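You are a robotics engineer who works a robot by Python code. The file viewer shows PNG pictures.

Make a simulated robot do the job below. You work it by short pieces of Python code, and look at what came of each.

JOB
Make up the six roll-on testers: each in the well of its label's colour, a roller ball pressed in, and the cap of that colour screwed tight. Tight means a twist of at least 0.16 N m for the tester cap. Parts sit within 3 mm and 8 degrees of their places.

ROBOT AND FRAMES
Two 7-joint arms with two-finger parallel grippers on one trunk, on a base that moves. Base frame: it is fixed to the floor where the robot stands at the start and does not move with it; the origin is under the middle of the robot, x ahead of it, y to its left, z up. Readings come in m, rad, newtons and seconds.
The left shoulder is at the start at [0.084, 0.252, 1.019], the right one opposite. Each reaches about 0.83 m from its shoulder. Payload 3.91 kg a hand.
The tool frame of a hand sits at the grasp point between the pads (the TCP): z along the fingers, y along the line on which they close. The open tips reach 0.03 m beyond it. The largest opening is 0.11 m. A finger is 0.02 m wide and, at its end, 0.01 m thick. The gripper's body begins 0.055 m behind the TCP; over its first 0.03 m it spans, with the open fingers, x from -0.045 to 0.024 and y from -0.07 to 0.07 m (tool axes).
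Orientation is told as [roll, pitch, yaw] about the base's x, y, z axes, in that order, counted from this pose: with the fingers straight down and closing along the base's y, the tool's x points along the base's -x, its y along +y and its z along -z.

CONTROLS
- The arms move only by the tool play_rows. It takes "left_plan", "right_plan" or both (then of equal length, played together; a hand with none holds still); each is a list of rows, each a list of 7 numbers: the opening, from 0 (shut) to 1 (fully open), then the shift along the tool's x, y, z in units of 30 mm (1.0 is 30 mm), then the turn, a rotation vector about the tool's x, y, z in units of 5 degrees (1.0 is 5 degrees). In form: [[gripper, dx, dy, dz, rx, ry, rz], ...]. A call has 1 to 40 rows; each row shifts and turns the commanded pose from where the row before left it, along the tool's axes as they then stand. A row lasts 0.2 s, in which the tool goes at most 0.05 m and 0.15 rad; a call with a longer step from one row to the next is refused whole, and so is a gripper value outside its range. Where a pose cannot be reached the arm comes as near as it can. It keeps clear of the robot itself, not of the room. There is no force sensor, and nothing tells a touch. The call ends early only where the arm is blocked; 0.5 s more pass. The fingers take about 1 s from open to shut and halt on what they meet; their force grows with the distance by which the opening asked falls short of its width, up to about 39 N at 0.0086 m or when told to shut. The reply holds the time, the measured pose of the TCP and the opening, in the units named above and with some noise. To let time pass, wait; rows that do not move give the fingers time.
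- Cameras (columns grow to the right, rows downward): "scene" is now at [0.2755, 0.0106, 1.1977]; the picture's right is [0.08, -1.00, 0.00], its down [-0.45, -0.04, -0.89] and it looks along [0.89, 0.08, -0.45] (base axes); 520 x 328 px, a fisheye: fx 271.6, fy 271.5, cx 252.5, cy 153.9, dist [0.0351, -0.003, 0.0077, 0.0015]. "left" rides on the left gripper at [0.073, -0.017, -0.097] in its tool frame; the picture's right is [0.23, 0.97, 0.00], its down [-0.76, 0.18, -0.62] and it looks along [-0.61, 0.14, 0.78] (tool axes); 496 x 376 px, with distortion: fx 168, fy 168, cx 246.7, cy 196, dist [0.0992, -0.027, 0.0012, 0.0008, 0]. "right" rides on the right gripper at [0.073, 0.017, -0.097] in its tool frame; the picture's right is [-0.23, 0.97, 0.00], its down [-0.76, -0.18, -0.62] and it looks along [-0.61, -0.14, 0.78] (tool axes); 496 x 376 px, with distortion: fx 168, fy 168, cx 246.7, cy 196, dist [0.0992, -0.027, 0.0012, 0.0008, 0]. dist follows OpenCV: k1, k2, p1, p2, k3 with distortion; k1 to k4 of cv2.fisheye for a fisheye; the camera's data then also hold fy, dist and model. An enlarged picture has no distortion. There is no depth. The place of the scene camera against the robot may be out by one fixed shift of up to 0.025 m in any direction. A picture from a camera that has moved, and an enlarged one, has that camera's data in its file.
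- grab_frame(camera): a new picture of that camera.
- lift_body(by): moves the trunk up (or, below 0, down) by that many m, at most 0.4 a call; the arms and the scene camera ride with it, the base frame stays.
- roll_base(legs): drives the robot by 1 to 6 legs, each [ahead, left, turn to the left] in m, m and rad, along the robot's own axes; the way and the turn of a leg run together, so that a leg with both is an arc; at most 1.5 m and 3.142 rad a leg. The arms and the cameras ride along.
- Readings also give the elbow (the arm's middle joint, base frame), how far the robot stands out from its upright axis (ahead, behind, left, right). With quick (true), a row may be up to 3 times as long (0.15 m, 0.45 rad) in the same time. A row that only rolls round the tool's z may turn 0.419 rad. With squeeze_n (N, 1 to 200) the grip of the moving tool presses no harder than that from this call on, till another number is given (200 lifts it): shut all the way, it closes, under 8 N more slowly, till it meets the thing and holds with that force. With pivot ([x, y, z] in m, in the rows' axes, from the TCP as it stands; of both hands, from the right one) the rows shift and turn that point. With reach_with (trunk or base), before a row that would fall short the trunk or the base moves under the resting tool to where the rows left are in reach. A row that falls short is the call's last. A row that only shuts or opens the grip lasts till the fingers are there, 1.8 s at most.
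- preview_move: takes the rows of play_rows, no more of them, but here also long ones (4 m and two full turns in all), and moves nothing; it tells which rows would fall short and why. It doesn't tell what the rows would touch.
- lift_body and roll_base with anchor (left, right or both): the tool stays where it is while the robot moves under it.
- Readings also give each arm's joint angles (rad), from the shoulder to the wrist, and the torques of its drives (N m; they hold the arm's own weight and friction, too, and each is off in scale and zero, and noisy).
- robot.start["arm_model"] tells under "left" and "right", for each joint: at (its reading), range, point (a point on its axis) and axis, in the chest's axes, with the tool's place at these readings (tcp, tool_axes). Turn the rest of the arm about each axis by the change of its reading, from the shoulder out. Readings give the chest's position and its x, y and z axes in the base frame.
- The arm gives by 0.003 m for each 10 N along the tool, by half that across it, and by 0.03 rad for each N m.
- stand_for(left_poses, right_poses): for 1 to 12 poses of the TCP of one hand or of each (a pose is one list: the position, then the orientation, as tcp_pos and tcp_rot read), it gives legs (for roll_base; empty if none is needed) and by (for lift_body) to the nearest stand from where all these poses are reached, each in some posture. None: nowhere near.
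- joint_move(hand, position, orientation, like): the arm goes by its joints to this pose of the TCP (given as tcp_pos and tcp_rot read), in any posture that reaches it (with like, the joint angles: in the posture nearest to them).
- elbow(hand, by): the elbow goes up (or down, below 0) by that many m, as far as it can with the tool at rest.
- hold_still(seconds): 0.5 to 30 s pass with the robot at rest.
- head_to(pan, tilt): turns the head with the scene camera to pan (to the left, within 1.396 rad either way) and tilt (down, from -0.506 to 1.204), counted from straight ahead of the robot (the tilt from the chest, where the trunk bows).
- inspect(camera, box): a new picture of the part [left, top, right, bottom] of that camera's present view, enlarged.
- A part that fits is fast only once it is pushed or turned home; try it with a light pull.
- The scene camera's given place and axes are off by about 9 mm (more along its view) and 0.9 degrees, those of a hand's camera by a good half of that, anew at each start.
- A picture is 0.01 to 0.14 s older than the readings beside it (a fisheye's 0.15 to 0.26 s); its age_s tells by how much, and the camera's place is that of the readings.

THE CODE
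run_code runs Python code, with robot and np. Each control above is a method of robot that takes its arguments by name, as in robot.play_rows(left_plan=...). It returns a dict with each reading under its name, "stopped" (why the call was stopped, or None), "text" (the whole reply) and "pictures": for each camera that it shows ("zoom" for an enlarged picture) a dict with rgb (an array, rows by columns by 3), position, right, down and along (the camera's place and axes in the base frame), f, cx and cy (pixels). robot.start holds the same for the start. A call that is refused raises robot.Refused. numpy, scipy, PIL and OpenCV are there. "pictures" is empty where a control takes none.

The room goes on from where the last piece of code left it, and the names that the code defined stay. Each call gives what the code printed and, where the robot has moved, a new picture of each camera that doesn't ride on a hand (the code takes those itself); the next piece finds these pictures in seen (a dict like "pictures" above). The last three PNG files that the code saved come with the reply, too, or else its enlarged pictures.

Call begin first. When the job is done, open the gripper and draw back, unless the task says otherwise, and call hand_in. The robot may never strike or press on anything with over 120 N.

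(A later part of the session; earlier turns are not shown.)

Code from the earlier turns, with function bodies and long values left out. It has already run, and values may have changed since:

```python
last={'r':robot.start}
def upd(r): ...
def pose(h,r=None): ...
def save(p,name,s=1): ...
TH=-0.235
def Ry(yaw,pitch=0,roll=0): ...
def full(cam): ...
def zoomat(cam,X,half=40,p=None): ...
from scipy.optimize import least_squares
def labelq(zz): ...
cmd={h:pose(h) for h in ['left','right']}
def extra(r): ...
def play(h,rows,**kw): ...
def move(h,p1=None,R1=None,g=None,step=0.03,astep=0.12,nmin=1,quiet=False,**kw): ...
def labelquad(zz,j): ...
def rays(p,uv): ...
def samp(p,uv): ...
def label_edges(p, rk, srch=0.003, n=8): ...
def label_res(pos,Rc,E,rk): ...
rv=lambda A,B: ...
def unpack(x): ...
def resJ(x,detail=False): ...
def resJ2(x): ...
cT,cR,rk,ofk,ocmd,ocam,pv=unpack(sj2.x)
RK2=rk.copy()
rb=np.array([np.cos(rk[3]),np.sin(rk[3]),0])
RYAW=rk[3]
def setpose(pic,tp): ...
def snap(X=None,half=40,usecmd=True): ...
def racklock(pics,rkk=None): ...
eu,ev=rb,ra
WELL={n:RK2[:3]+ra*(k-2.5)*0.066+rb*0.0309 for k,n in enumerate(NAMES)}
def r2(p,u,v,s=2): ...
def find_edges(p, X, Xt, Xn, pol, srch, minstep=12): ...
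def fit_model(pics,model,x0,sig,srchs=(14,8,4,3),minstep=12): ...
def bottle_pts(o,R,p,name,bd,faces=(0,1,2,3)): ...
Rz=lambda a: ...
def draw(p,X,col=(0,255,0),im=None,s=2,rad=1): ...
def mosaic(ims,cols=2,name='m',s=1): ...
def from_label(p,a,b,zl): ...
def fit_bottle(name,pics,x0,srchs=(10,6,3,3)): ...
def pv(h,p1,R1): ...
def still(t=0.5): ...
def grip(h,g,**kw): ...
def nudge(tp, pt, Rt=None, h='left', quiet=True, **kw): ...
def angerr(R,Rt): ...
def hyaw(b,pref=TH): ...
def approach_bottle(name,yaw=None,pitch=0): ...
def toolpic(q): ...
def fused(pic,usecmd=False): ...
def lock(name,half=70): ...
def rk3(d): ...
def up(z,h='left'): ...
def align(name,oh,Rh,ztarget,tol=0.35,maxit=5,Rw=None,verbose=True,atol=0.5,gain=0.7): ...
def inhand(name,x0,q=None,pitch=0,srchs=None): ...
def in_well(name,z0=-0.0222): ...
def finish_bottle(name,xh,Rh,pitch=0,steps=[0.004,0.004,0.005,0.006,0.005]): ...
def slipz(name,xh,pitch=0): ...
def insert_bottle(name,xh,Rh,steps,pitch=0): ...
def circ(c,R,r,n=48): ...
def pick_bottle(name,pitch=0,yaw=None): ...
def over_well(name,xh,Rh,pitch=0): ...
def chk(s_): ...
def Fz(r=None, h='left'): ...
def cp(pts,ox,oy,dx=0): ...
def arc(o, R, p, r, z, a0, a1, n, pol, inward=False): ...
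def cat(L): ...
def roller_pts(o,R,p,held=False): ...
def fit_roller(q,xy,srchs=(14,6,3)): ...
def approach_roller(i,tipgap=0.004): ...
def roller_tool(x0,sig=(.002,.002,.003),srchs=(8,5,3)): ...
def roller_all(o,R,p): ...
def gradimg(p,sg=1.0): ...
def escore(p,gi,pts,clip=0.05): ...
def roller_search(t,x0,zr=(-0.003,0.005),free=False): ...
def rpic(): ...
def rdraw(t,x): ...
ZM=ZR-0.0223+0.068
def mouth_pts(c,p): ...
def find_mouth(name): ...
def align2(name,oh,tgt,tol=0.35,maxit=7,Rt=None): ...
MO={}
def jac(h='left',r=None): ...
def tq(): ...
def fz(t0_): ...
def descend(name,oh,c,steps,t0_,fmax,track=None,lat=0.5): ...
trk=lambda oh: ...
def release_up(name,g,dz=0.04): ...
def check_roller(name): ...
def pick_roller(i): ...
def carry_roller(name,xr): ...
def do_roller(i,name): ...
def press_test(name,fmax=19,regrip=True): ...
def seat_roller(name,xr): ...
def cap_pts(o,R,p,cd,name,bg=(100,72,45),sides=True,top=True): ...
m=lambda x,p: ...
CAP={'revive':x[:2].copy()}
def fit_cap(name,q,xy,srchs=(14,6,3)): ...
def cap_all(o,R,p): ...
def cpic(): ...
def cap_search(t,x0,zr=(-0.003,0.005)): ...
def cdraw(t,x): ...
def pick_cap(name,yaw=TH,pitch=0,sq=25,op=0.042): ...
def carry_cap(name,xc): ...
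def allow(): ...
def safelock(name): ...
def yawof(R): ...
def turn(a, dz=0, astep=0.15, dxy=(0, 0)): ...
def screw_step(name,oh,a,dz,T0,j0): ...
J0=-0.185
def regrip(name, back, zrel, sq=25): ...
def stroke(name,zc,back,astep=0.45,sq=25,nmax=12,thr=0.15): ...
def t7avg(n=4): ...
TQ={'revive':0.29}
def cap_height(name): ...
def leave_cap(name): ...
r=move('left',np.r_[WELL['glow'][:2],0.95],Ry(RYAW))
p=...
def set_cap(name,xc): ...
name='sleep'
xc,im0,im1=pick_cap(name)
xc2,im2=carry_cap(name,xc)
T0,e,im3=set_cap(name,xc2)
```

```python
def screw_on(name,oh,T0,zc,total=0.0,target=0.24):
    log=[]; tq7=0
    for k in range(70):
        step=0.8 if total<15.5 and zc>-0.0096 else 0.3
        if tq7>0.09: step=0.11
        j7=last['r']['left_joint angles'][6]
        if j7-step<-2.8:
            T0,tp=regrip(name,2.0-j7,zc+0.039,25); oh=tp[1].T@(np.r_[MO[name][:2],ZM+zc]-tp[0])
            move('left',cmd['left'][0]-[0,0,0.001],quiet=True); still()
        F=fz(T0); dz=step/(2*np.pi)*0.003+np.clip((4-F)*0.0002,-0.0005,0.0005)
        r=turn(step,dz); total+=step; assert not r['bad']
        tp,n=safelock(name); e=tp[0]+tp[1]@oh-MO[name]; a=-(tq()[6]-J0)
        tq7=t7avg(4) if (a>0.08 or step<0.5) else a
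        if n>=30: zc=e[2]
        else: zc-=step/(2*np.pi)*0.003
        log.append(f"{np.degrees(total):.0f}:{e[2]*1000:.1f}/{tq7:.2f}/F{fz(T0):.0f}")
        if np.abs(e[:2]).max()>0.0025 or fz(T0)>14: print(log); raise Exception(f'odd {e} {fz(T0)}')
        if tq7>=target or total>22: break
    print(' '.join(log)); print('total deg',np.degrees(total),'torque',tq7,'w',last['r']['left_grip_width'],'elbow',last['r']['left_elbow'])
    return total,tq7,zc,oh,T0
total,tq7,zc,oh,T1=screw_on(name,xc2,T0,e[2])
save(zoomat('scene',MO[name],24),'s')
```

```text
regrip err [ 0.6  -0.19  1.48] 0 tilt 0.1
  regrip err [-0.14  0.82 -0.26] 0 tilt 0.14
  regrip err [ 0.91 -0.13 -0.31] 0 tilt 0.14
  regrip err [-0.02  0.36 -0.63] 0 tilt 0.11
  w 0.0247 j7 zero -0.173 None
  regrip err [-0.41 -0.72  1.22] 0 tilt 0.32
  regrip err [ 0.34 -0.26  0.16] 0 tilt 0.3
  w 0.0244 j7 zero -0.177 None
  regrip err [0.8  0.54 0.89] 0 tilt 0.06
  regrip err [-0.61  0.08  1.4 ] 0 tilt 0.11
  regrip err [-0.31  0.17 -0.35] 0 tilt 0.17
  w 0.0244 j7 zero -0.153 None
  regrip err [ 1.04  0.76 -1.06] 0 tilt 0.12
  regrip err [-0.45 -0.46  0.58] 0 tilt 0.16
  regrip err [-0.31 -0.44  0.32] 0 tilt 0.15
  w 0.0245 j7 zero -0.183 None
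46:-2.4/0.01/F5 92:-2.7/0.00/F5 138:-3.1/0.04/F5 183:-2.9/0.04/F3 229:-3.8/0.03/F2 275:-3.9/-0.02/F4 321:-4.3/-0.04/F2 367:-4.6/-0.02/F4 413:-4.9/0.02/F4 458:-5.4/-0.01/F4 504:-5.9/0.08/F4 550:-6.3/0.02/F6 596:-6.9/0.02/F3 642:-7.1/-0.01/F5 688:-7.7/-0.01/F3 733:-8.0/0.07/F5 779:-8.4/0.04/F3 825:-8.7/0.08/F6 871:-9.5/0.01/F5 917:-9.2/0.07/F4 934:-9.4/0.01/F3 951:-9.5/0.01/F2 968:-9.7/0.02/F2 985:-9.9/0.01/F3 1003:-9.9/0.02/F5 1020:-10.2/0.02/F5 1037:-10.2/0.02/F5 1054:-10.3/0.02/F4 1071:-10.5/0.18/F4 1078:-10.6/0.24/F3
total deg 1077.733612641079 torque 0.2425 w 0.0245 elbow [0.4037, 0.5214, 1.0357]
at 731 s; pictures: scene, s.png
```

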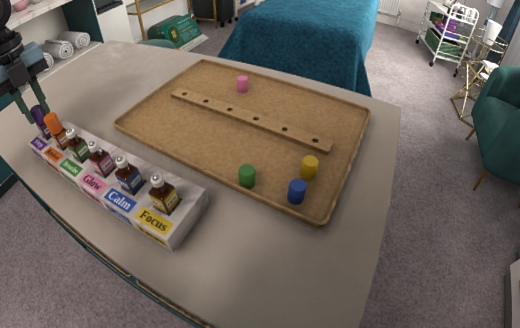

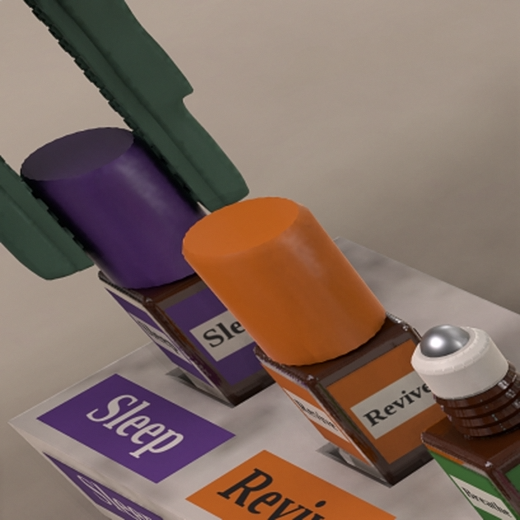

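```python
turn(0.05); TQ['sleep']=t7avg(6); print(TQ)
im=leave_cap('sleep')
def tidy_elbow():
    up(0.95)
    if last['r']['left_elbow'][2]<1.04:
        r=upd(robot.elbow(hand='left',by=0.04)); print('elbow',r['left_elbow'],(np.array(r['left_tcp_pos'])-cmd['left'][0]).round(4))
tidy_elbow()
name='breathe'
xc,im0,im1=pick_cap(name)
xc2,im2=carry_cap(name,xc)
mosaic([im0,im1,im2],3)
assert abs(xc2[2]-xc[2])<0.0008
T0,e,im3=set_cap(name,xc2)
mosaic([im,im3,zoomat('scene',MO[name],24)],3,s=0.8)
```

```text
{'revive': 0.29, 'sleep': np.float64(0.22666666666666663)}
sleep in well [ -0.67  -0.   -23.13] [-0.15  1.2  -3.15] {'n': 51, 'of': 64, 'inl': 41, 'med': 0.28}
sleep cap rim over bottle foot 55.3 0.83
elbow [0.4213, 0.5194, 1.0238] [-0.0001  0.0014  0.0028]
 far [0.6983 0.0252] {'n': 71, 'of': 78, 'inl': 53, 'med': 0.45}
 in tool [ 1.03 -0.22 40.11] [-0.32 -0.05 -0.09] {'n': 69, 'of': 78, 'inl': 45, 'med': 0.56}
 in tool [ 0.56  0.19 40.28] [-0.33 -0.06 -0.15] {'n': 71, 'of': 78, 'inl': 47, 'med': 0.54}
 in tool [ 0.52  0.39 39.98] [-0.4  -0.12 -0.21] {'n': 71, 'of': 78, 'inl': 48, 'med': 0.58}
 in tool [1.000e-02 5.700e-01 3.988e+01] [-0.4  -0.12 -0.21] {'n': 72, 'of': 78, 'inl': 49, 'med': 0.6}
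 w 0.025
 cap z-only [ 1.000e-02 -2.000e-01  3.958e+01] 0.82
 cap z-only [ 1.000e-02 -2.000e-01  3.968e+01] 0.8
  err [-0.97 -1.25 25.94] [-0.03 -0.06  0.13] 87 0.019
  err [0.63 0.63 2.69] [ 0.01 -0.06  0.13] 82 0.015
  err [0.34 0.38 0.25] [ 0.01 -0.06  0.13] 81 0.015
 step 5.0 moved 5.05 at [ 0.2   0.59 12.82] F 1.4 [ 0.03 -0.05  0.1 ] j7 -0.16
 step 4.0 moved 4.42 at [-0.47 -0.05  8.38] F 1.4 [ 0.04 -0.08  0.11] j7 -0.19
 step 4.0 moved 4.42 at [-0.86 -0.26  3.96] F 1.3 [ 0.06 -0.02  0.08] j7 -0.18
 step 3.0 moved 2.72 at [ 0.18 -0.56  1.23] F 0.5 [ 0.03 -0.01  0.1 ] j7 -0.21
 step 3.0 moved 2.69 at [ 0.62 -0.39 -1.47] F 0.5 [ 0.   -0.03  0.1 ] j7 -0.18
 step 2.0 moved 0.6 at [ 0.18 -0.23 -2.07] F 5.4 [-0.15 -0.18  0.06] j7 -0.22
 cap z-only [ 1.000e-02 -2.000e-01  3.928e+01] 0.78
at 762 s; pictures: scene, m.png
```

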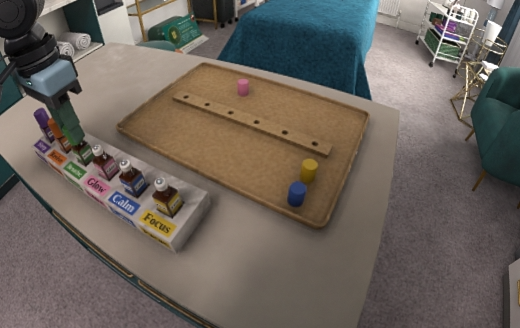

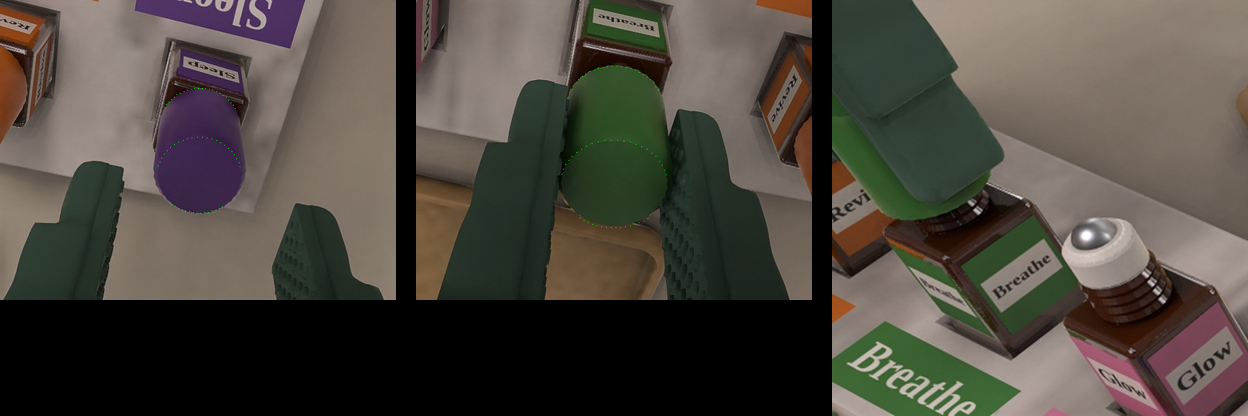

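```python
def regrip(name,back,zrel,sq=25):
    sq=32
    tp,n=safelock(name); gap=cmd['left'][0][2]-tp[0][2]
    if gap<-0.001: move('left',cmd['left'][0]+[0,0,min(-gap-0.001,0.004)],step=0.003,quiet=True)
    grip('left',0.038/0.11); still()
    if back: r=turn(-back,0,astep=0.3); assert not r['bad']
    tgt=np.r_[WELL[name][:2]+rb[:2]*0.0001,ZM+zrel]
    for it in range(4):
        tp,n=safelock(name); d=tp[0]-tgt
        if np.abs(d[:2]).max()<0.0005 and abs(d[2])<0.001 or it==3: break
        move('left',cmd['left'][0]-0.75*d,quiet=True)
    T=np.mean([(still(),tq())[1] for _ in range(3)],0)
    grip('left',0,squeeze_n=sq); still(); print('  regrip',rk3(d),n,'w',last['r']['left_grip_width'],'j7 zero',T[6].round(3))
    tp,n=safelock(name); return T,tp
total,tq7,zc,oh,T1=screw_on(name,xc2,T0,e[2],target=0.25)
save(zoomat('scene',MO[name],24),'s')
```

```text
regrip [-0.02 -0.04  0.48] 57 w 0.0242 j7 zero -0.17
  regrip [ 0.06 -0.35  0.16] 59 w 0.0245 j7 zero -0.187
  regrip [0.39 0.21 0.51] 58 w 0.0244 j7 zero -0.18
  regrip [-0.46 -0.22 -0.25] 57 w 0.0246 j7 zero -0.17
46:-2.4/0.04/F6 92:-2.9/0.02/F4 138:-3.3/0.05/F5 183:-3.2/0.02/F5 229:-3.8/-0.01/F6 275:-4.4/0.07/F3 321:-4.5/0.04/F5 367:-5.4/0.01/F3 413:-4.7/0.02/F3 458:-6.2/0.05/F4 504:-6.7/0.05/F6 550:-7.0/0.05/F4 596:-7.4/0.05/F3 642:-8.2/0.07/F3 688:-8.8/0.05/F6 733:-8.4/0.05/F3 779:-8.9/0.02/F3 825:-9.3/0.02/F3 871:-9.3/0.04/F4 917:-10.3/0.04/F5 934:-10.2/0.01/F3 951:-10.6/-0.00/F5 968:-10.2/0.01/F2 985:-10.4/0.01/F3 1003:-10.4/0.00/F3 1020:-10.7/0.02/F3 1037:-10.8/-0.00/F6 1054:-11.0/0.01/F5 1071:-11.2/0.18/F3 1078:-11.3/0.23/F3 1084:-11.3/0.28/F6
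total deg 1084.036148387518 torque 0.27749999999999997 w 0.0244 elbow [0.4391, 0.5113, 1.0135]
at 866 s; pictures: scene, s.png
```

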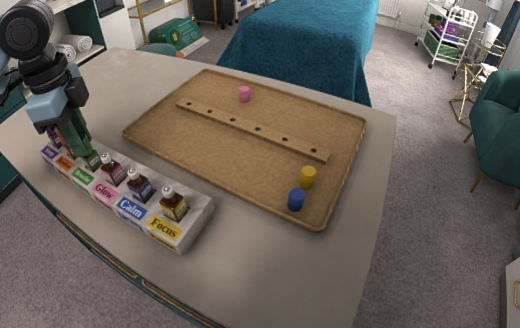

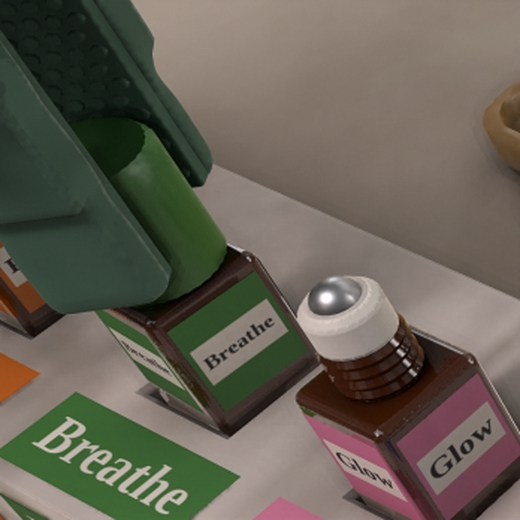

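```python
TQ['breathe']=tq7
im=leave_cap('breathe'); tidy_elbow()
name='glow'
xc,im0,im1=pick_cap(name)
xc2,im2=carry_cap(name,xc)
mosaic([im0,im1,im2],3)
assert abs(xc2[2]-xc[2])<0.0008
T0,e,im3=set_cap(name,xc2)
mosaic([im,im3,zoomat('scene',MO[name],24)],3,s=0.8)
```

```text
breathe in well [ -0.37   0.05 -22.94] [-0.06  0.75 -3.14] {'n': 54, 'of': 64, 'inl': 47, 'med': 0.19}
breathe cap rim over bottle foot 56.1 0.79
elbow [0.4522, 0.5077, 1.044] [-0.001  -0.0006  0.0038]
NOTE None ['left hand out of reach, approached as far as the arm can: row 12 (row 12: the arm is stretched; short by 0.01 m and 0.0 rad)']
Traceback (most recent call last):
  File "code85", line 5, in <module>
    xc,im0,im1=pick_cap(name)
               ~~~~~~~~^^^^^^
  File "code68", line 20, in pick_cap
    r=move('left',np.r_[xy,0.94],Rt,g=op/0.11,quiet=True); assert not r['bad']
                                                                  ^^^^^^^^^^^^
AssertionError
at 878 s; pictures: scene, 3010_zoom.png, 3012_zoom.png, 3014_zoom.png
```

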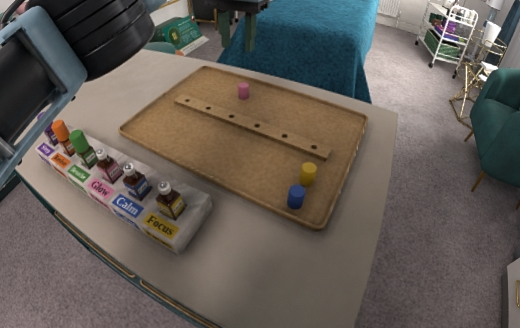

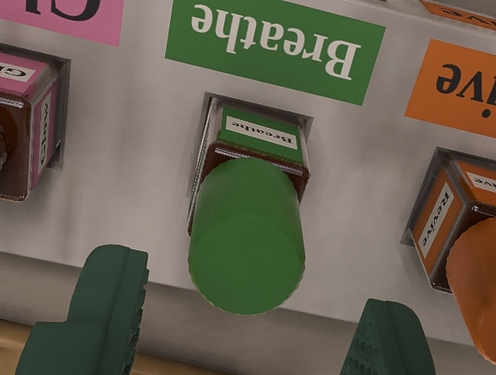

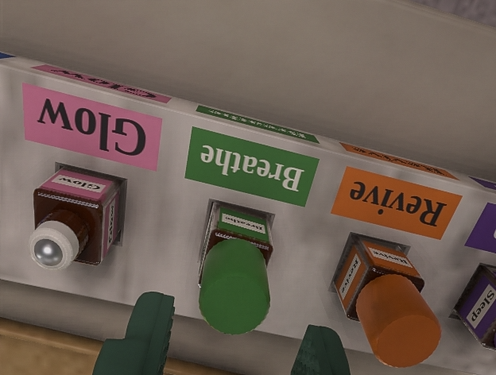

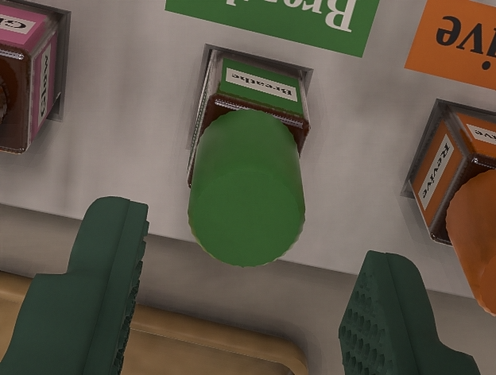

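```python
print(CAP['glow'],cmd['left'][0],last['r']['trunk travel left (down, up)'])
for dz in [0.88,0.864,0.824]:
    for du in [0,0.004]: print(dz,du,pv('left',np.r_[CAP['glow']+du*eu[:2],dz],Ry(TH))[:150])
```

```text
[0.94504176 0.09598139] [0.9362 0.104  0.9411] [-0.286, 0.228]
0.88 0 left hand would fall short: row 2 (row 2: the arm is stretched; short by 0.01 m and 0.0 rad; the last pose is in reach with the trunk moved by -0.05 m
0.88 0.004 left hand would fall short: row 1, 2 (row 1: the arm is stretched; short by 0.011 m and 0.0 rad; the last pose is in reach with the trunk moved by -0.
0.864 0 every row is in reach
0.864 0.004 left hand would fall short: row 2 (row 2: the arm is stretched; short by 0.03 m and 0.0 rad; the last pose is in reach with the trunk moved by -0.05 m
0.824 0 every row is in reach
0.824 0.004 left hand would fall short: row 3 (row 3: the arm is stretched; short by 0.03 m and 0.0 rad; the last pose is in reach with the trunk moved by -0.05 m
at 878 s; pictures: scene
```

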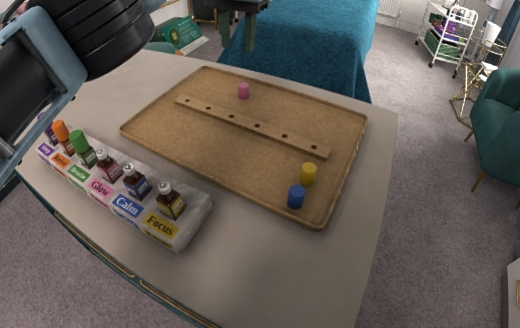

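```python
r=move('left',[0.85,0.13,0.945],Ry(TH),quiet=True)
r=upd(robot.roll_base(legs=[[0.035,0,0]])); print(r['stopped'],extra(r),r['robot x, y, heading'])
cmd['left']=(pose('left')[0],Ry(yawof(pose('left')[1]))); cmd['right']=pose('right')
print(pv('left',np.r_[CAP['glow']+0.005*eu[:2],0.94],Ry(TH))[:150])
for n in ['glow','calm','focus']: print(pv('left',np.r_[WELL[n][:2],0.89],Ry(RYAW))[:150])
```

```text
stopped in leg 1: the robot was blocked (the scanner: something stands in the base's way); the commanded pose is now the measured one ["stopped in leg 1: the robot was blocked (the scanner: something stands in the base's way); the commanded pose is now the measured one"] [0.1788, -0.0238, -0.236]
every row is in reach
every row is in reach
every row is in reach
every row is in reach
at 883 s; pictures: scene
```

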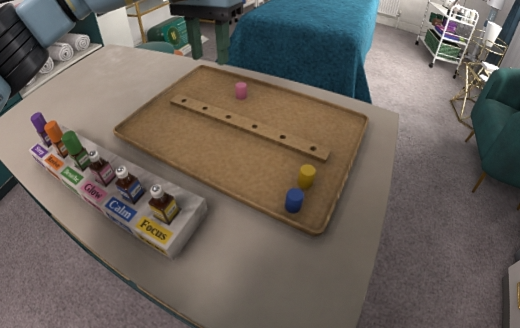

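```python
name='glow'
xc,im0,im1=pick_cap(name)
r=move('left',cmd['left'][0]-0.05*eu+[0,0,0.02],step=0.02,quiet=True)
xc2,im2=carry_cap(name,xc)
print(lock(name)[1])
mosaic([im0,im1,im2],3)
assert abs(xc2[2]-xc[2])<0.0008
T0,e,im3=set_cap(name,xc2)
mosaic([im0,im3,zoomat('scene',MO[name],24)],3,s=0.8)
```

```text
far [0.9495 0.0957] {'n': 77, 'of': 78, 'inl': 59, 'med': 0.57}
 in tool [-1.06 -0.19 40.51] [-0.07  0.14 -0.35] {'n': 67, 'of': 78, 'inl': 47, 'med': 0.54}
 in tool [-0.53  0.23 40.04] [ 0.06  0.14 -0.29] {'n': 69, 'of': 78, 'inl': 52, 'med': 0.54}
 in tool [ 0.87  1.02 40.  ] [ 0.04  0.05 -0.35] {'n': 68, 'of': 78, 'inl': 57, 'med': 0.44}
 in tool [ 0.15 -1.41 39.59] [-0.04  0.16 -0.25] {'n': 67, 'of': 78, 'inl': 54, 'med': 0.38}
 in tool [ 0.39  0.63 39.3 ] [ 0.06  0.13 -0.23] {'n': 67, 'of': 78, 'inl': 46, 'med': 0.57}
 w 0.0246
 cap z-only [ 0.39 -0.4  38.3 ] 0.88
 cap z-only [ 0.39 -0.2  38.2 ] 0.7
{'d': array([-0.84,  0.43,  0.19]), 'n': 75, 'rms': 0.017}
  err [-0.66  0.46 22.68] [ 0.01 -0.13 -0.  ] 80 0.014
  err [-0.04 -0.42  2.28] [ 0.03 -0.14 -0.03] 81 0.013
  err [-0.   -0.46  0.37] [ 0.02 -0.15 -0.01] 77 0.014
 step 5.0 moved 4.48 at [-0.22  0.36 13.61] F 0.4 [ 0.07 -0.08 -0.02] j7 -0.16
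 step 4.0 moved 4.07 at [0.3  0.84 9.51] F 1.4 [ 0.06 -0.15 -0.02] j7 -0.14
 step 4.0 moved 5.19 at [-0.11 -0.5   4.32] F 0.0 [ 0.03 -0.1  -0.01] j7 -0.16
 step 3.0 moved 2.34 at [-0.11 -0.39  1.96] F 1.1 [ 0.09 -0.06  0.  ] j7 -0.19
 step 3.0 moved 2.17 at [-0.03 -0.4  -0.21] F -0.8 [ 0.1  -0.05  0.  ] j7 -0.18
 step 2.0 moved 0.7 at [-0.24 -0.07 -0.92] F 6.2 [ 0.01 -0.16 -0.02] j7 -0.22
 cap z-only [ 0.39 -0.2  37.7 ] 0.82
at 906 s; pictures: scene, m.png
```

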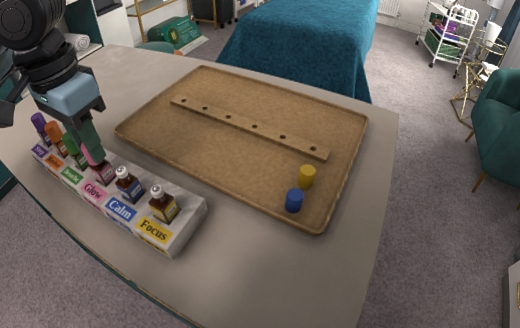

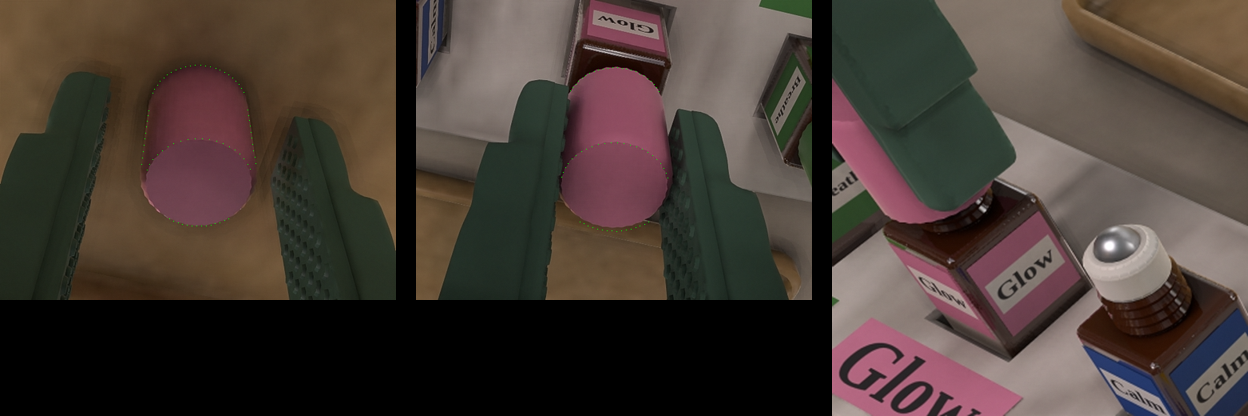

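```python
oh=xc2.copy(); oh[2]=0.0392
total,tq7,zc,oh,T1=screw_on(name,oh,T0,-0.0019,target=0.25)
save(zoomat('scene',MO[name],24),'s')
```

```text
regrip [-0.33  0.19  0.33] 27 w 0.0247 j7 zero -0.18
  regrip [-0.39  0.15  0.03] 27 w 0.0244 j7 zero -0.197
  regrip [-0.15 -0.29 -0.09] 27 w 0.0247 j7 zero -0.18
  regrip [-0.36 -0.58 -0.43] 24 w 0.0247 j7 zero -0.14
46:-2.3/0.05/F4 92:-2.7/0.05/F7 138:-3.2/0.02/F7 183:-4.0/0.01/F4 229:-3.8/0.04/F3 275:-4.3/0.05/F4 321:-4.7/0.02/F3 367:-4.8/0.05/F2 413:-5.3/0.05/F5 458:-5.5/0.02/F5 504:-6.0/0.05/F4 550:-6.3/0.04/F2 596:-6.2/0.05/F4 642:-7.5/0.08/F5 688:-8.1/0.04/F6 733:-7.3/0.01/F2 779:-7.8/0.04/F2 825:-8.1/0.05/F2 871:-8.4/0.01/F2 917:-8.6/0.01/F6 934:-9.2/-0.00/F4 951:-9.6/-0.00/F3 968:-9.2/0.03/F2 985:-9.4/0.01/F3 1003:-9.6/0.02/F3 1020:-9.7/0.02/F5 1037:-9.9/0.02/F4 1054:-10.2/0.02/F4 1071:-10.2/0.21/F1 1078:-10.2/0.27/F7
total deg 1077.733612641079 torque 0.27499999999999997 w 0.0247 elbow [0.476, 0.4979, 1.0196]
at 1002 s; pictures: scene, s.png
```

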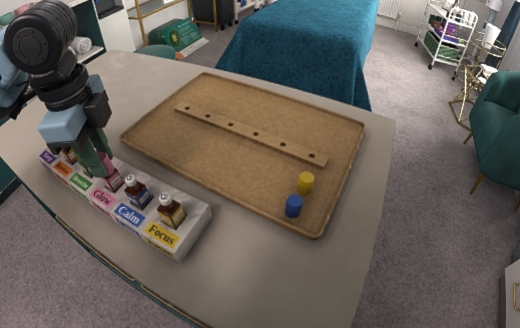

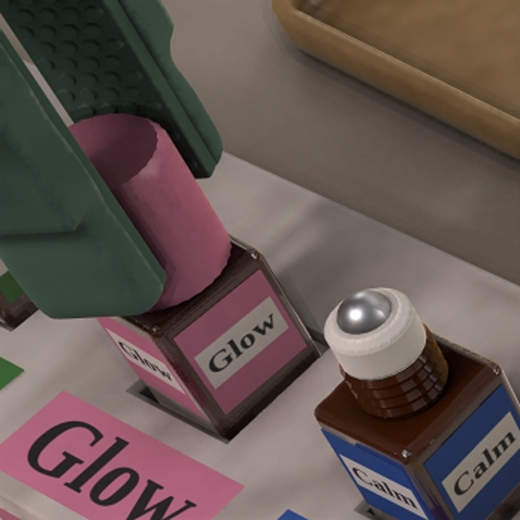

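```python
TQ['glow']=tq7
im=leave_cap('glow'); tidy_elbow()
name='calm'
xc,im0,im1=pick_cap(name)
xc2,im2=carry_cap(name,xc)
mosaic([im0,im1,im2],3)
assert abs(xc2[2]-xc[2])<0.0008
T0,e,im3=set_cap(name,xc2)
mosaic([im,im3,zoomat('scene',MO[name],24)],3,s=0.8)
print(robot.preview_move(left_plan=[[0,0,0,0,0,0,np.degrees(0.4)/5]]*9)['text'])
```

```text
glow in well [  0.08   0.11 -22.74] [ 0.05  0.13 -3.17] {'n': 61, 'of': 64, 'inl': 60, 'med': 0.06}
glow cap rim over bottle foot 57.0 0.79
elbow [0.4881, 0.4916, 1.0546] [-0.0003  0.0002  0.0004]
 far [ 0.6861 -0.051 ] {'n': 75, 'of': 78, 'inl': 62, 'med': 0.26}
 in tool [ 0.7   0.58 40.74] [0.02 0.08 0.04] {'n': 71, 'of': 78, 'inl': 57, 'med': 0.42}
 in tool [ 0.41  0.77 40.53] [0.02 0.07 0.04] {'n': 71, 'of': 78, 'inl': 55, 'med': 0.44}
 w 0.0245
 cap z-only [ 0.41 -0.2  40.83] 0.94
 cap z-only [ 0.41 -0.2  40.63] 0.92
  err [-1.35  0.41 21.78] [0.27 0.04 0.26] 76 0.025
  err [-0.84 -1.03  0.6 ] [-0.01 -0.02 -0.24] 72 0.022
  err [ 1.07 -0.25  0.42] [ 0.09  0.02 -0.09] 69 0.012
  err [ 0.44 -0.47  0.43] [ 0.04 -0.02 -0.14] 78 0.012
 step 5.0 moved 3.89 at [-0.   -0.05 14.63] F 1.1 [ 0.05 -0.02 -0.11] j7 -0.18
 step 4.0 moved 4.4 at [-0.26 -0.03 10.22] F 1.3 [ 0.12  0.04 -0.11] j7 -0.13
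 step 4.0 moved 4.48 at [-0.21  0.22  5.73] F 0.9 [ 0.12 -0.05 -0.09] j7 -0.2
 step 3.0 moved 3.12 at [-0.17  0.25  2.62] F 0.4 [ 0.12 -0.07 -0.09] j7 -0.19
 step 3.0 moved 2.82 at [ 0.24 -0.71 -0.21] F 0.5 [ 0.07 -0.05 -0.11] j7 -0.23
 step 2.0 moved 0.89 at [ 0.16 -0.41 -1.12] F 3.2 [ 0.05 -0.05 -0.11] j7 -0.2
 step 2.0 moved 0.81 at [-0.08 -0.14 -1.93] F 8.9 [-0.16 -0.1  -0.14] j7 -0.14
 cap z-only [ 0.41  0.   40.63] 0.93
every row is in reach
at 1030 s; pictures: scene, m.png
```

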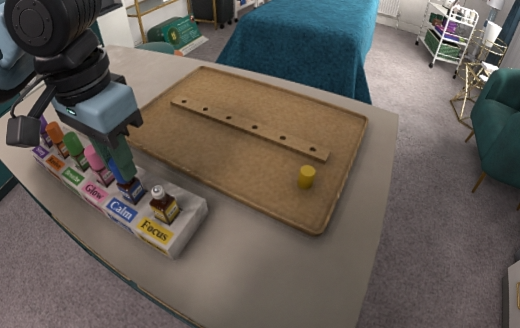

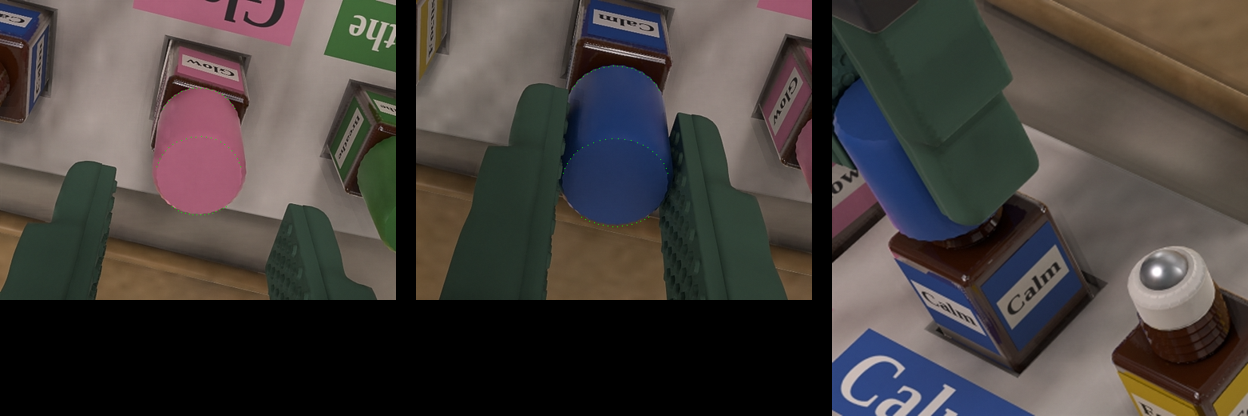

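```python
total,tq7,zc,oh,T1=screw_on(name,xc2,T0,e[2],target=0.25)
save(zoomat('scene',MO[name],24),'s')
```

```text
regrip [ 0.   -0.25 -0.33] 38 w 0.0245 j7 zero -0.193
  regrip [-0.47  0.38 -0.34] 32 w 0.0245 j7 zero -0.157
  regrip [0.15 0.23 0.4 ] 36 w 0.0244 j7 zero -0.173
  regrip [ 0.22 -0.15  0.19] 34 w 0.0244 j7 zero -0.177
46:-2.4/0.02/F8 92:-2.6/0.07/F4 138:-3.4/0.04/F6 183:-3.6/0.01/F6 229:-3.8/0.02/F2 275:-4.3/0.02/F2 321:-4.7/0.01/F2 367:-4.9/-0.00/F3 413:-5.3/0.02/F6 458:-5.7/-0.01/F5 504:-6.3/0.07/F3 550:-6.7/0.02/F5 596:-6.8/0.05/F7 642:-7.2/-0.04/F5 688:-7.7/-0.01/F3 733:-8.3/0.04/F4 779:-8.4/0.02/F3 825:-8.9/-0.01/F3 871:-9.1/0.02/F6 917:-8.9/0.07/F2 934:-9.6/0.00/F5 951:-9.8/0.01/F5 968:-10.3/0.01/F2 985:-10.2/0.02/F6 1003:-10.2/0.01/F3 1020:-10.3/0.04/F5 1037:-10.4/0.01/F5 1054:-10.5/0.03/F2 1071:-10.8/0.20/F4 1078:-10.8/0.27/F5
total deg 1077.733612641079 torque 0.27249999999999996 w 0.0244 elbow [0.5294, 0.4629, 1.0183]
at 1133 s; pictures: scene, s.png
```

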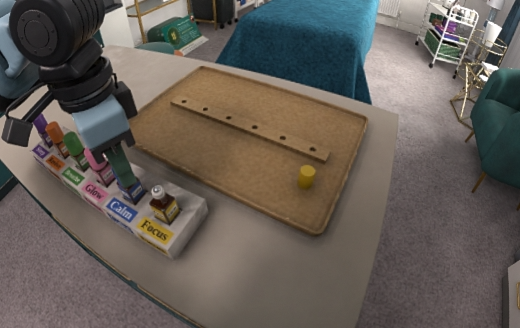

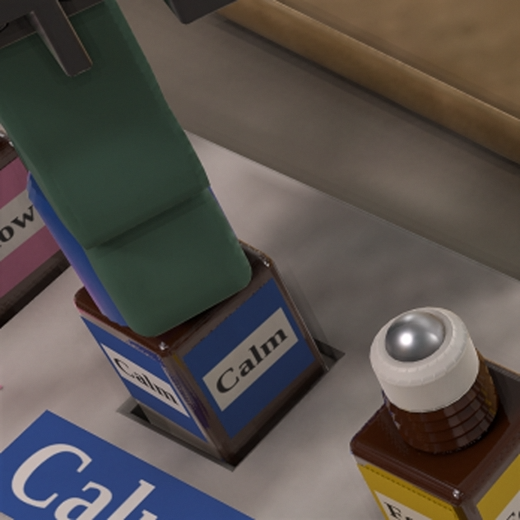

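```python
TQ['calm']=tq7
im=leave_cap('calm'); tidy_elbow()
name='focus'
xc,im0,im1=pick_cap(name)
xc2,im2=carry_cap(name,xc)
mosaic([im0,im1,im2],3)
assert abs(xc2[2]-xc[2])<0.0008
T0,e,im3=set_cap(name,xc2)
mosaic([im,im3,zoomat('scene',MO[name],24)],3,s=0.8)
print(robot.preview_move(left_plan=[[0,0,0,0,0,0,np.degrees(0.4)/5]]*9)['text'],last['r']['left_joint angles'])
```

```text
calm in well [ -0.03   0.18 -22.69] [ 0.14  0.28 -3.18] {'n': 62, 'of': 64, 'inl': 53, 'med': 0.12}
calm cap rim over bottle foot 57.0 0.86
 far [ 0.7366 -0.0657] {'n': 74, 'of': 78, 'inl': 52, 'med': 0.6}
 in tool [-0.27 -0.96 38.29] [-0.04  0.13  0.25] {'n': 71, 'of': 78, 'inl': 56, 'med': 0.41}
 in tool [ 0.06 -0.66 37.57] [0.05 0.07 0.24] {'n': 70, 'of': 78, 'inl': 43, 'med': 0.48}
 w 0.0247
 cap z-only [ 0.06  0.   37.97] 0.95
 cap z-only [ 0.06  0.   37.77] 0.93
  err [-1.55  0.03 25.94] [-0.12 -0.12  0.1 ] 66 0.018
  err [ 1.18 -0.89  0.46] [-0.07 -0.09  0.1 ] 64 0.012
  err [ 0.61 -0.33  0.03] [-0.02 -0.1   0.11] 60 0.015
  err [ 0.27  0.21 -0.05] [-0.02 -0.09  0.1 ] 63 0.017
 step 5.0 moved 4.05 at [-0.72  0.35 13.95] F 1.4 [-0.02 -0.1   0.09] j7 -0.13
 step 4.0 moved 4.29 at [-0.52  0.85  9.66] F 1.8 [-0.04 -0.09  0.09] j7 -0.14
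 step 4.0 moved 5.51 at [-0.74 -0.26  4.16] F -0.5 [-0.02 -0.08  0.08] j7 -0.21
 step 3.0 moved 2.32 at [0.14 0.72 1.85] F -0.1 [-0.04 -0.08  0.09] j7 -0.15
 step 3.0 moved 2.35 at [ 0.23 -0.19 -0.49] F 1.6 [-0.03 -0.11  0.11] j7 -0.21
 step 2.0 moved 2.14 at [ 0.19 -0.12 -2.63] F 4.6 [ 0.07 -0.09  0.12] j7 -0.12
 cap z-only [ 0.06  0.   37.77] 0.92
every row is in reach [2.269, 1.021, -1.401, 2.316, 1.773, -1.721, 1.302]
at 1159 s; pictures: scene, m.png
```

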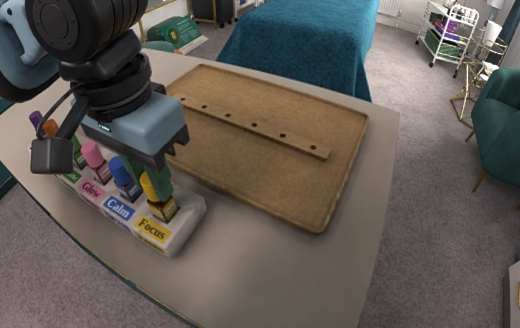

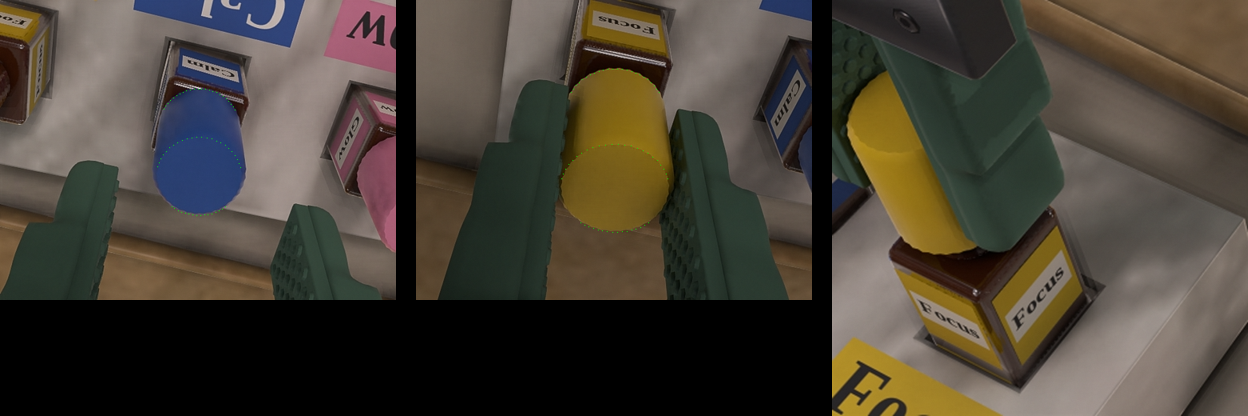

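```python
total,tq7,zc,oh,T1=screw_on(name,xc2,T0,e[2],target=0.25)
save(zoomat('scene',MO[name],24),'s')
```

```text
regrip [0.13 0.2  0.63] 70 w 0.0245 j7 zero -0.19
  regrip [ 0.33  0.24 -0.08] 71 w 0.0245 j7 zero -0.157
numpy/_core/fromnumeric.py:3860: RuntimeWarning: Mean of empty slice.
  return _methods._mean(a, axis=axis, dtype=dtype,
numpy/_core/_methods.py:144: RuntimeWarning: invalid value encountered in scalar divide
  ret = ret.dtype.type(ret / rcount)
  regrip [-0.02 -0.38 -0.67] 70 w 0.0244 j7 zero -0.17
  regrip [0.16 0.48 0.19] 70 w 0.0247 j7 zero -0.213
46:-2.8/0.04/F4 92:-3.2/0.04/F5 138:-3.7/0.01/F4 183:-3.8/0.07/F3 229:-4.4/0.08/F6 275:-4.8/0.02/F4 321:-5.3/0.04/F4 367:-5.3/0.02/F2 413:-5.9/0.08/F4 458:-6.8/0.02/F3 504:-7.0/0.05/F3 550:-7.4/-0.01/F3 596:-7.7/0.02/F4 642:-8.4/0.02/F5 688:-8.9/0.05/F5 733:-9.9/0.04/F3 779:-9.4/0.01/F5 825:-9.7/0.01/F3 842:-9.9/0.01/F5 859:-9.8/0.01/F3 877:-10.4/0.02/F3 894:-10.1/0.02/F6 911:-10.3/0.01/F3 928:-10.4/0.00/F6 945:-11.0/0.01/F4 963:-11.2/0.03/F3 980:-11.2/-0.00/F4 997:-11.7/0.03/F3 1014:-11.4/0.02/F6 1031:-11.7/0.03/F6 1049:-11.9/0.00/F2 1066:-12.0/0.12/F6 1072:-12.0/0.22/F4 1078:-11.9/0.28/F3
total deg 1078.30657043621 torque 0.27999999999999997 w 0.0247 elbow [0.5757, 0.4177, 1.02]
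at 1271 s; pictures: scene, s.png
```

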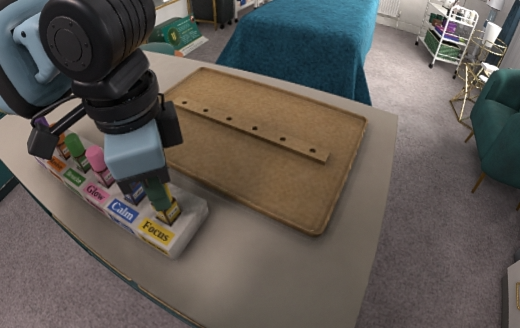

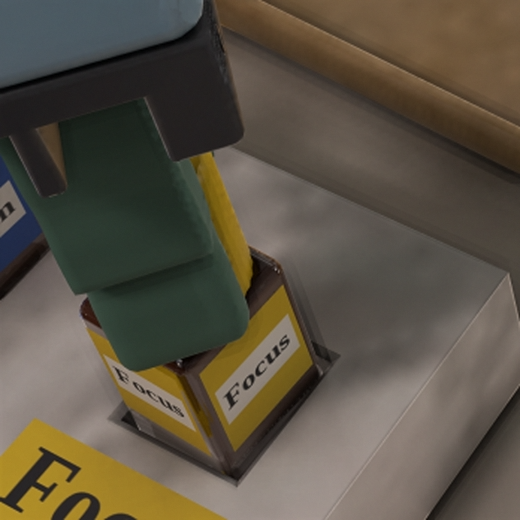

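```python
TQ['focus']=tq7
im=leave_cap('focus'); tidy_elbow()
def retest(name,target=0.25):
    up(0.945); r=move('left',np.r_[WELL[name][:2],0.945],Ry(RYAW),g=0.04/0.11,quiet=True); assert not r['bad']
    tp,info,q=lock(name); nudge(tp,np.r_[WELL[name][:2],ZM+0.055],step=0.012)
    tp,info,q=lock(name); nudge(tp,np.r_[WELL[name][:2],ZM+0.029],step=0.008)
    T,tp=regrip(name,0,0.028); out=[]; tot=0
    for k in range(10):
        turn(0.035); tot+=0.035; b=t7avg(5); out.append(f'{np.degrees(tot):.0f}:{b:.3f}')
        if b>=target: break
    print(name,' '.join(out)); return b
TQ['sleep']=retest('sleep')
im2=leave_cap('sleep'); print(TQ)
mosaic([im,im2],2)
```

```text
focus in well [ 0.000e+00 -1.000e-02 -2.241e+01] [-0.06  0.11 -3.13] {'n': 63, 'of': 64, 'inl': 62, 'med': 0.04}
focus cap rim over bottle foot 57.2 0.91
  regrip [ 0.06 -0.46 -0.24] 48 w 0.0245 j7 zero -0.2
sleep 2:0.273
sleep in well [ -0.62  -0.   -22.94] [-0.15  1.02 -3.08] {'n': 52, 'of': 64, 'inl': 47, 'med': 0.28}
sleep cap rim over bottle foot 55.8 0.81
{'revive': 0.29, 'sleep': np.float64(0.273), 'breathe': np.float64(0.27749999999999997), 'glow': np.float64(0.27499999999999997), 'calm': np.float64(0.27249999999999996), 'focus': np.float64(0.27999999999999997)}
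at 1293 s; pictures: scene, m.png
```

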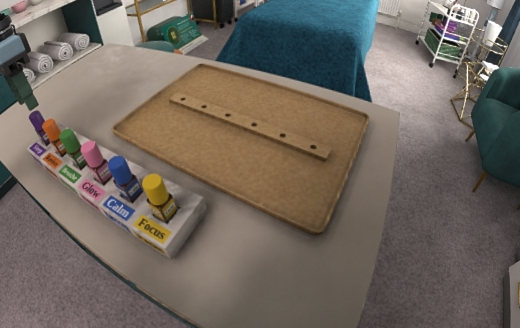

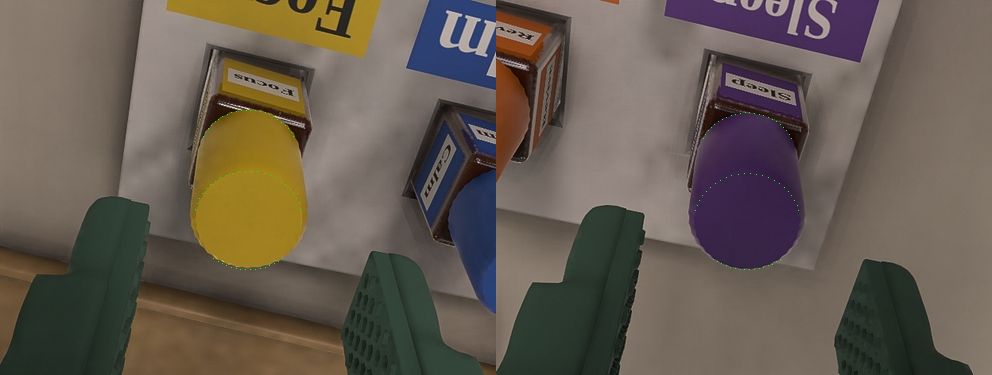

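```python
up(1.0); r=move('left',np.r_[WELL['breathe'][:2]-0.03*eu[:2],1.0],Ry(RYAW),g=1.0); still()
qs=[snap(WELL[n]-rb*0.03,60) for n in ['calm','revive']]; print('rack shift',racklock(qs)[1])
fin=snap(np.r_[(WELL['glow']+WELL['breathe'])[:2]/2,0.85],110)
r=move('left',[0.60,0.42,1.08],Ry(RYAW)); print(r['left_grip_width'],r['right_grip_width'])
upd(robot.head_to(pan=0.6,tilt=0.75)); still(1.0)
s1=zoomat('scene',np.r_[(WELL['glow']+WELL['calm'])[:2]/2,0.84],105); save(s1,'s',2); save(fin,'l',2)
upd(robot.head_to(pan=0.2,tilt=1.2)); save(full('scene'),'r',1.5)
upd(robot.head_to(pan=0.4,tilt=0.7))
```

```text
left at [0.631  0.3134 1.0019] err [-2.  -0.5  1.9] fk [-2.1 -0.8  1.9] ang [ 0.35 -0.03  0.26] w 0.1101
rack shift {'d': array([-0.07,  0.03,  0.03]), 'n': 169, 'rms': 0.02}
left at [0.5983 0.4212 1.0825] err [-1.7  1.2  2.5] fk [-1.4  0.1  3.5] ang [-0.11  0.03  0.26] w 0.1101
0.1101 0.11
at 1305 s; pictures: scene, s.png, l.png, r.png
```

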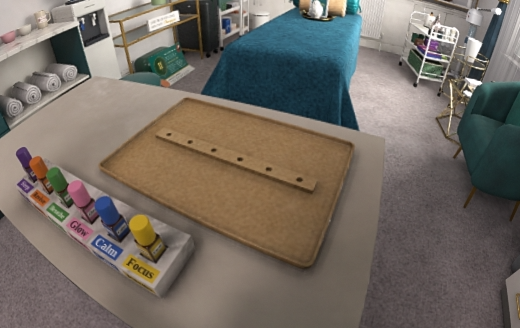

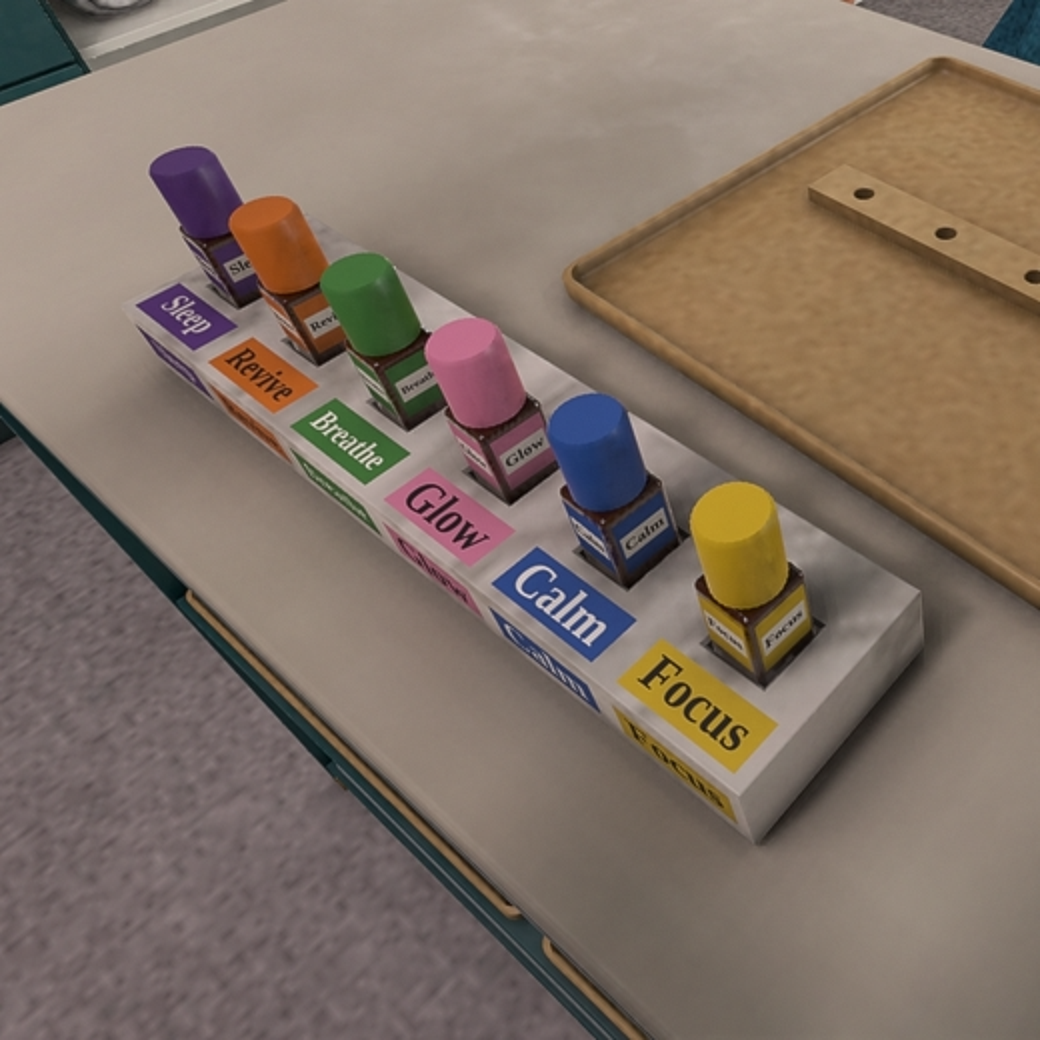

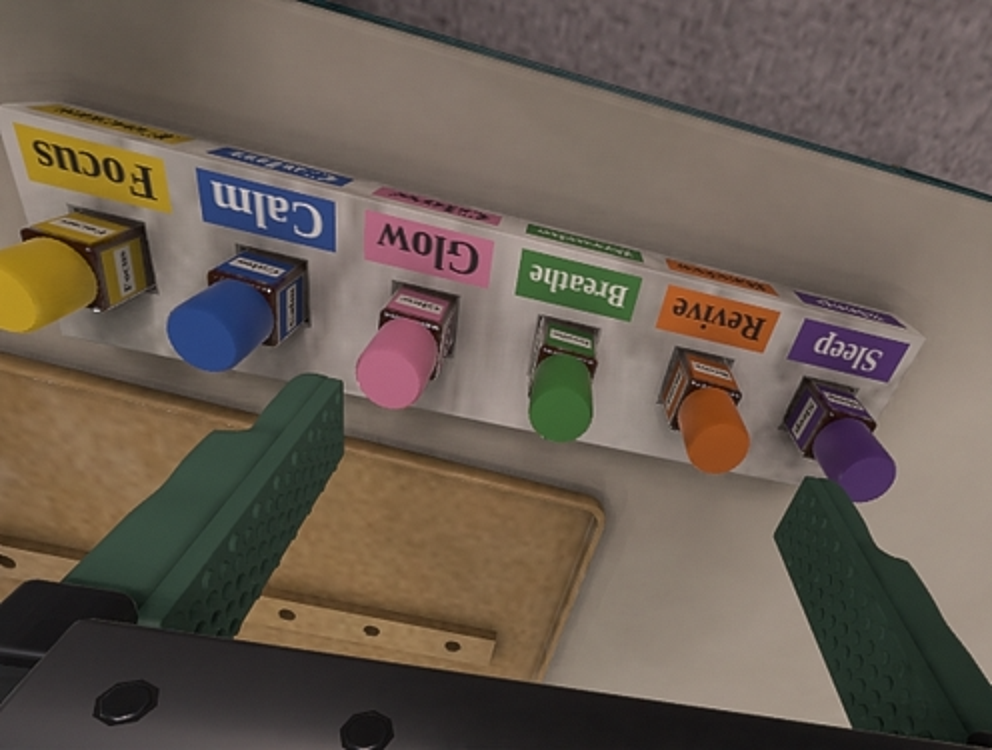

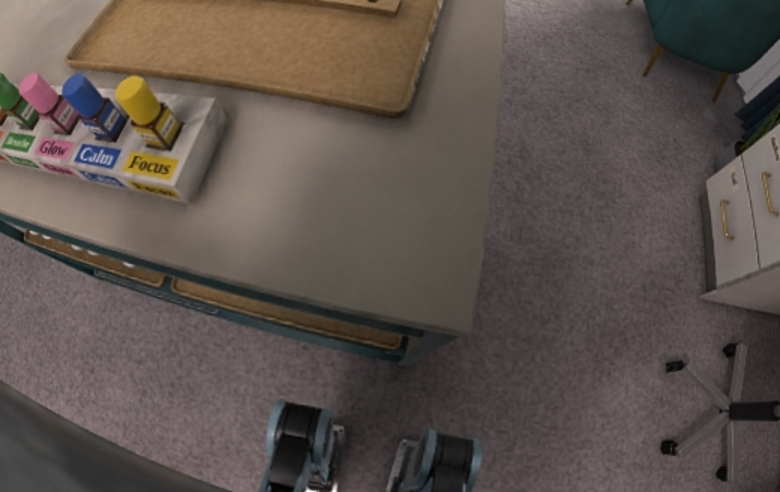

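Request:
hand_in()

```text
Handed in.
```

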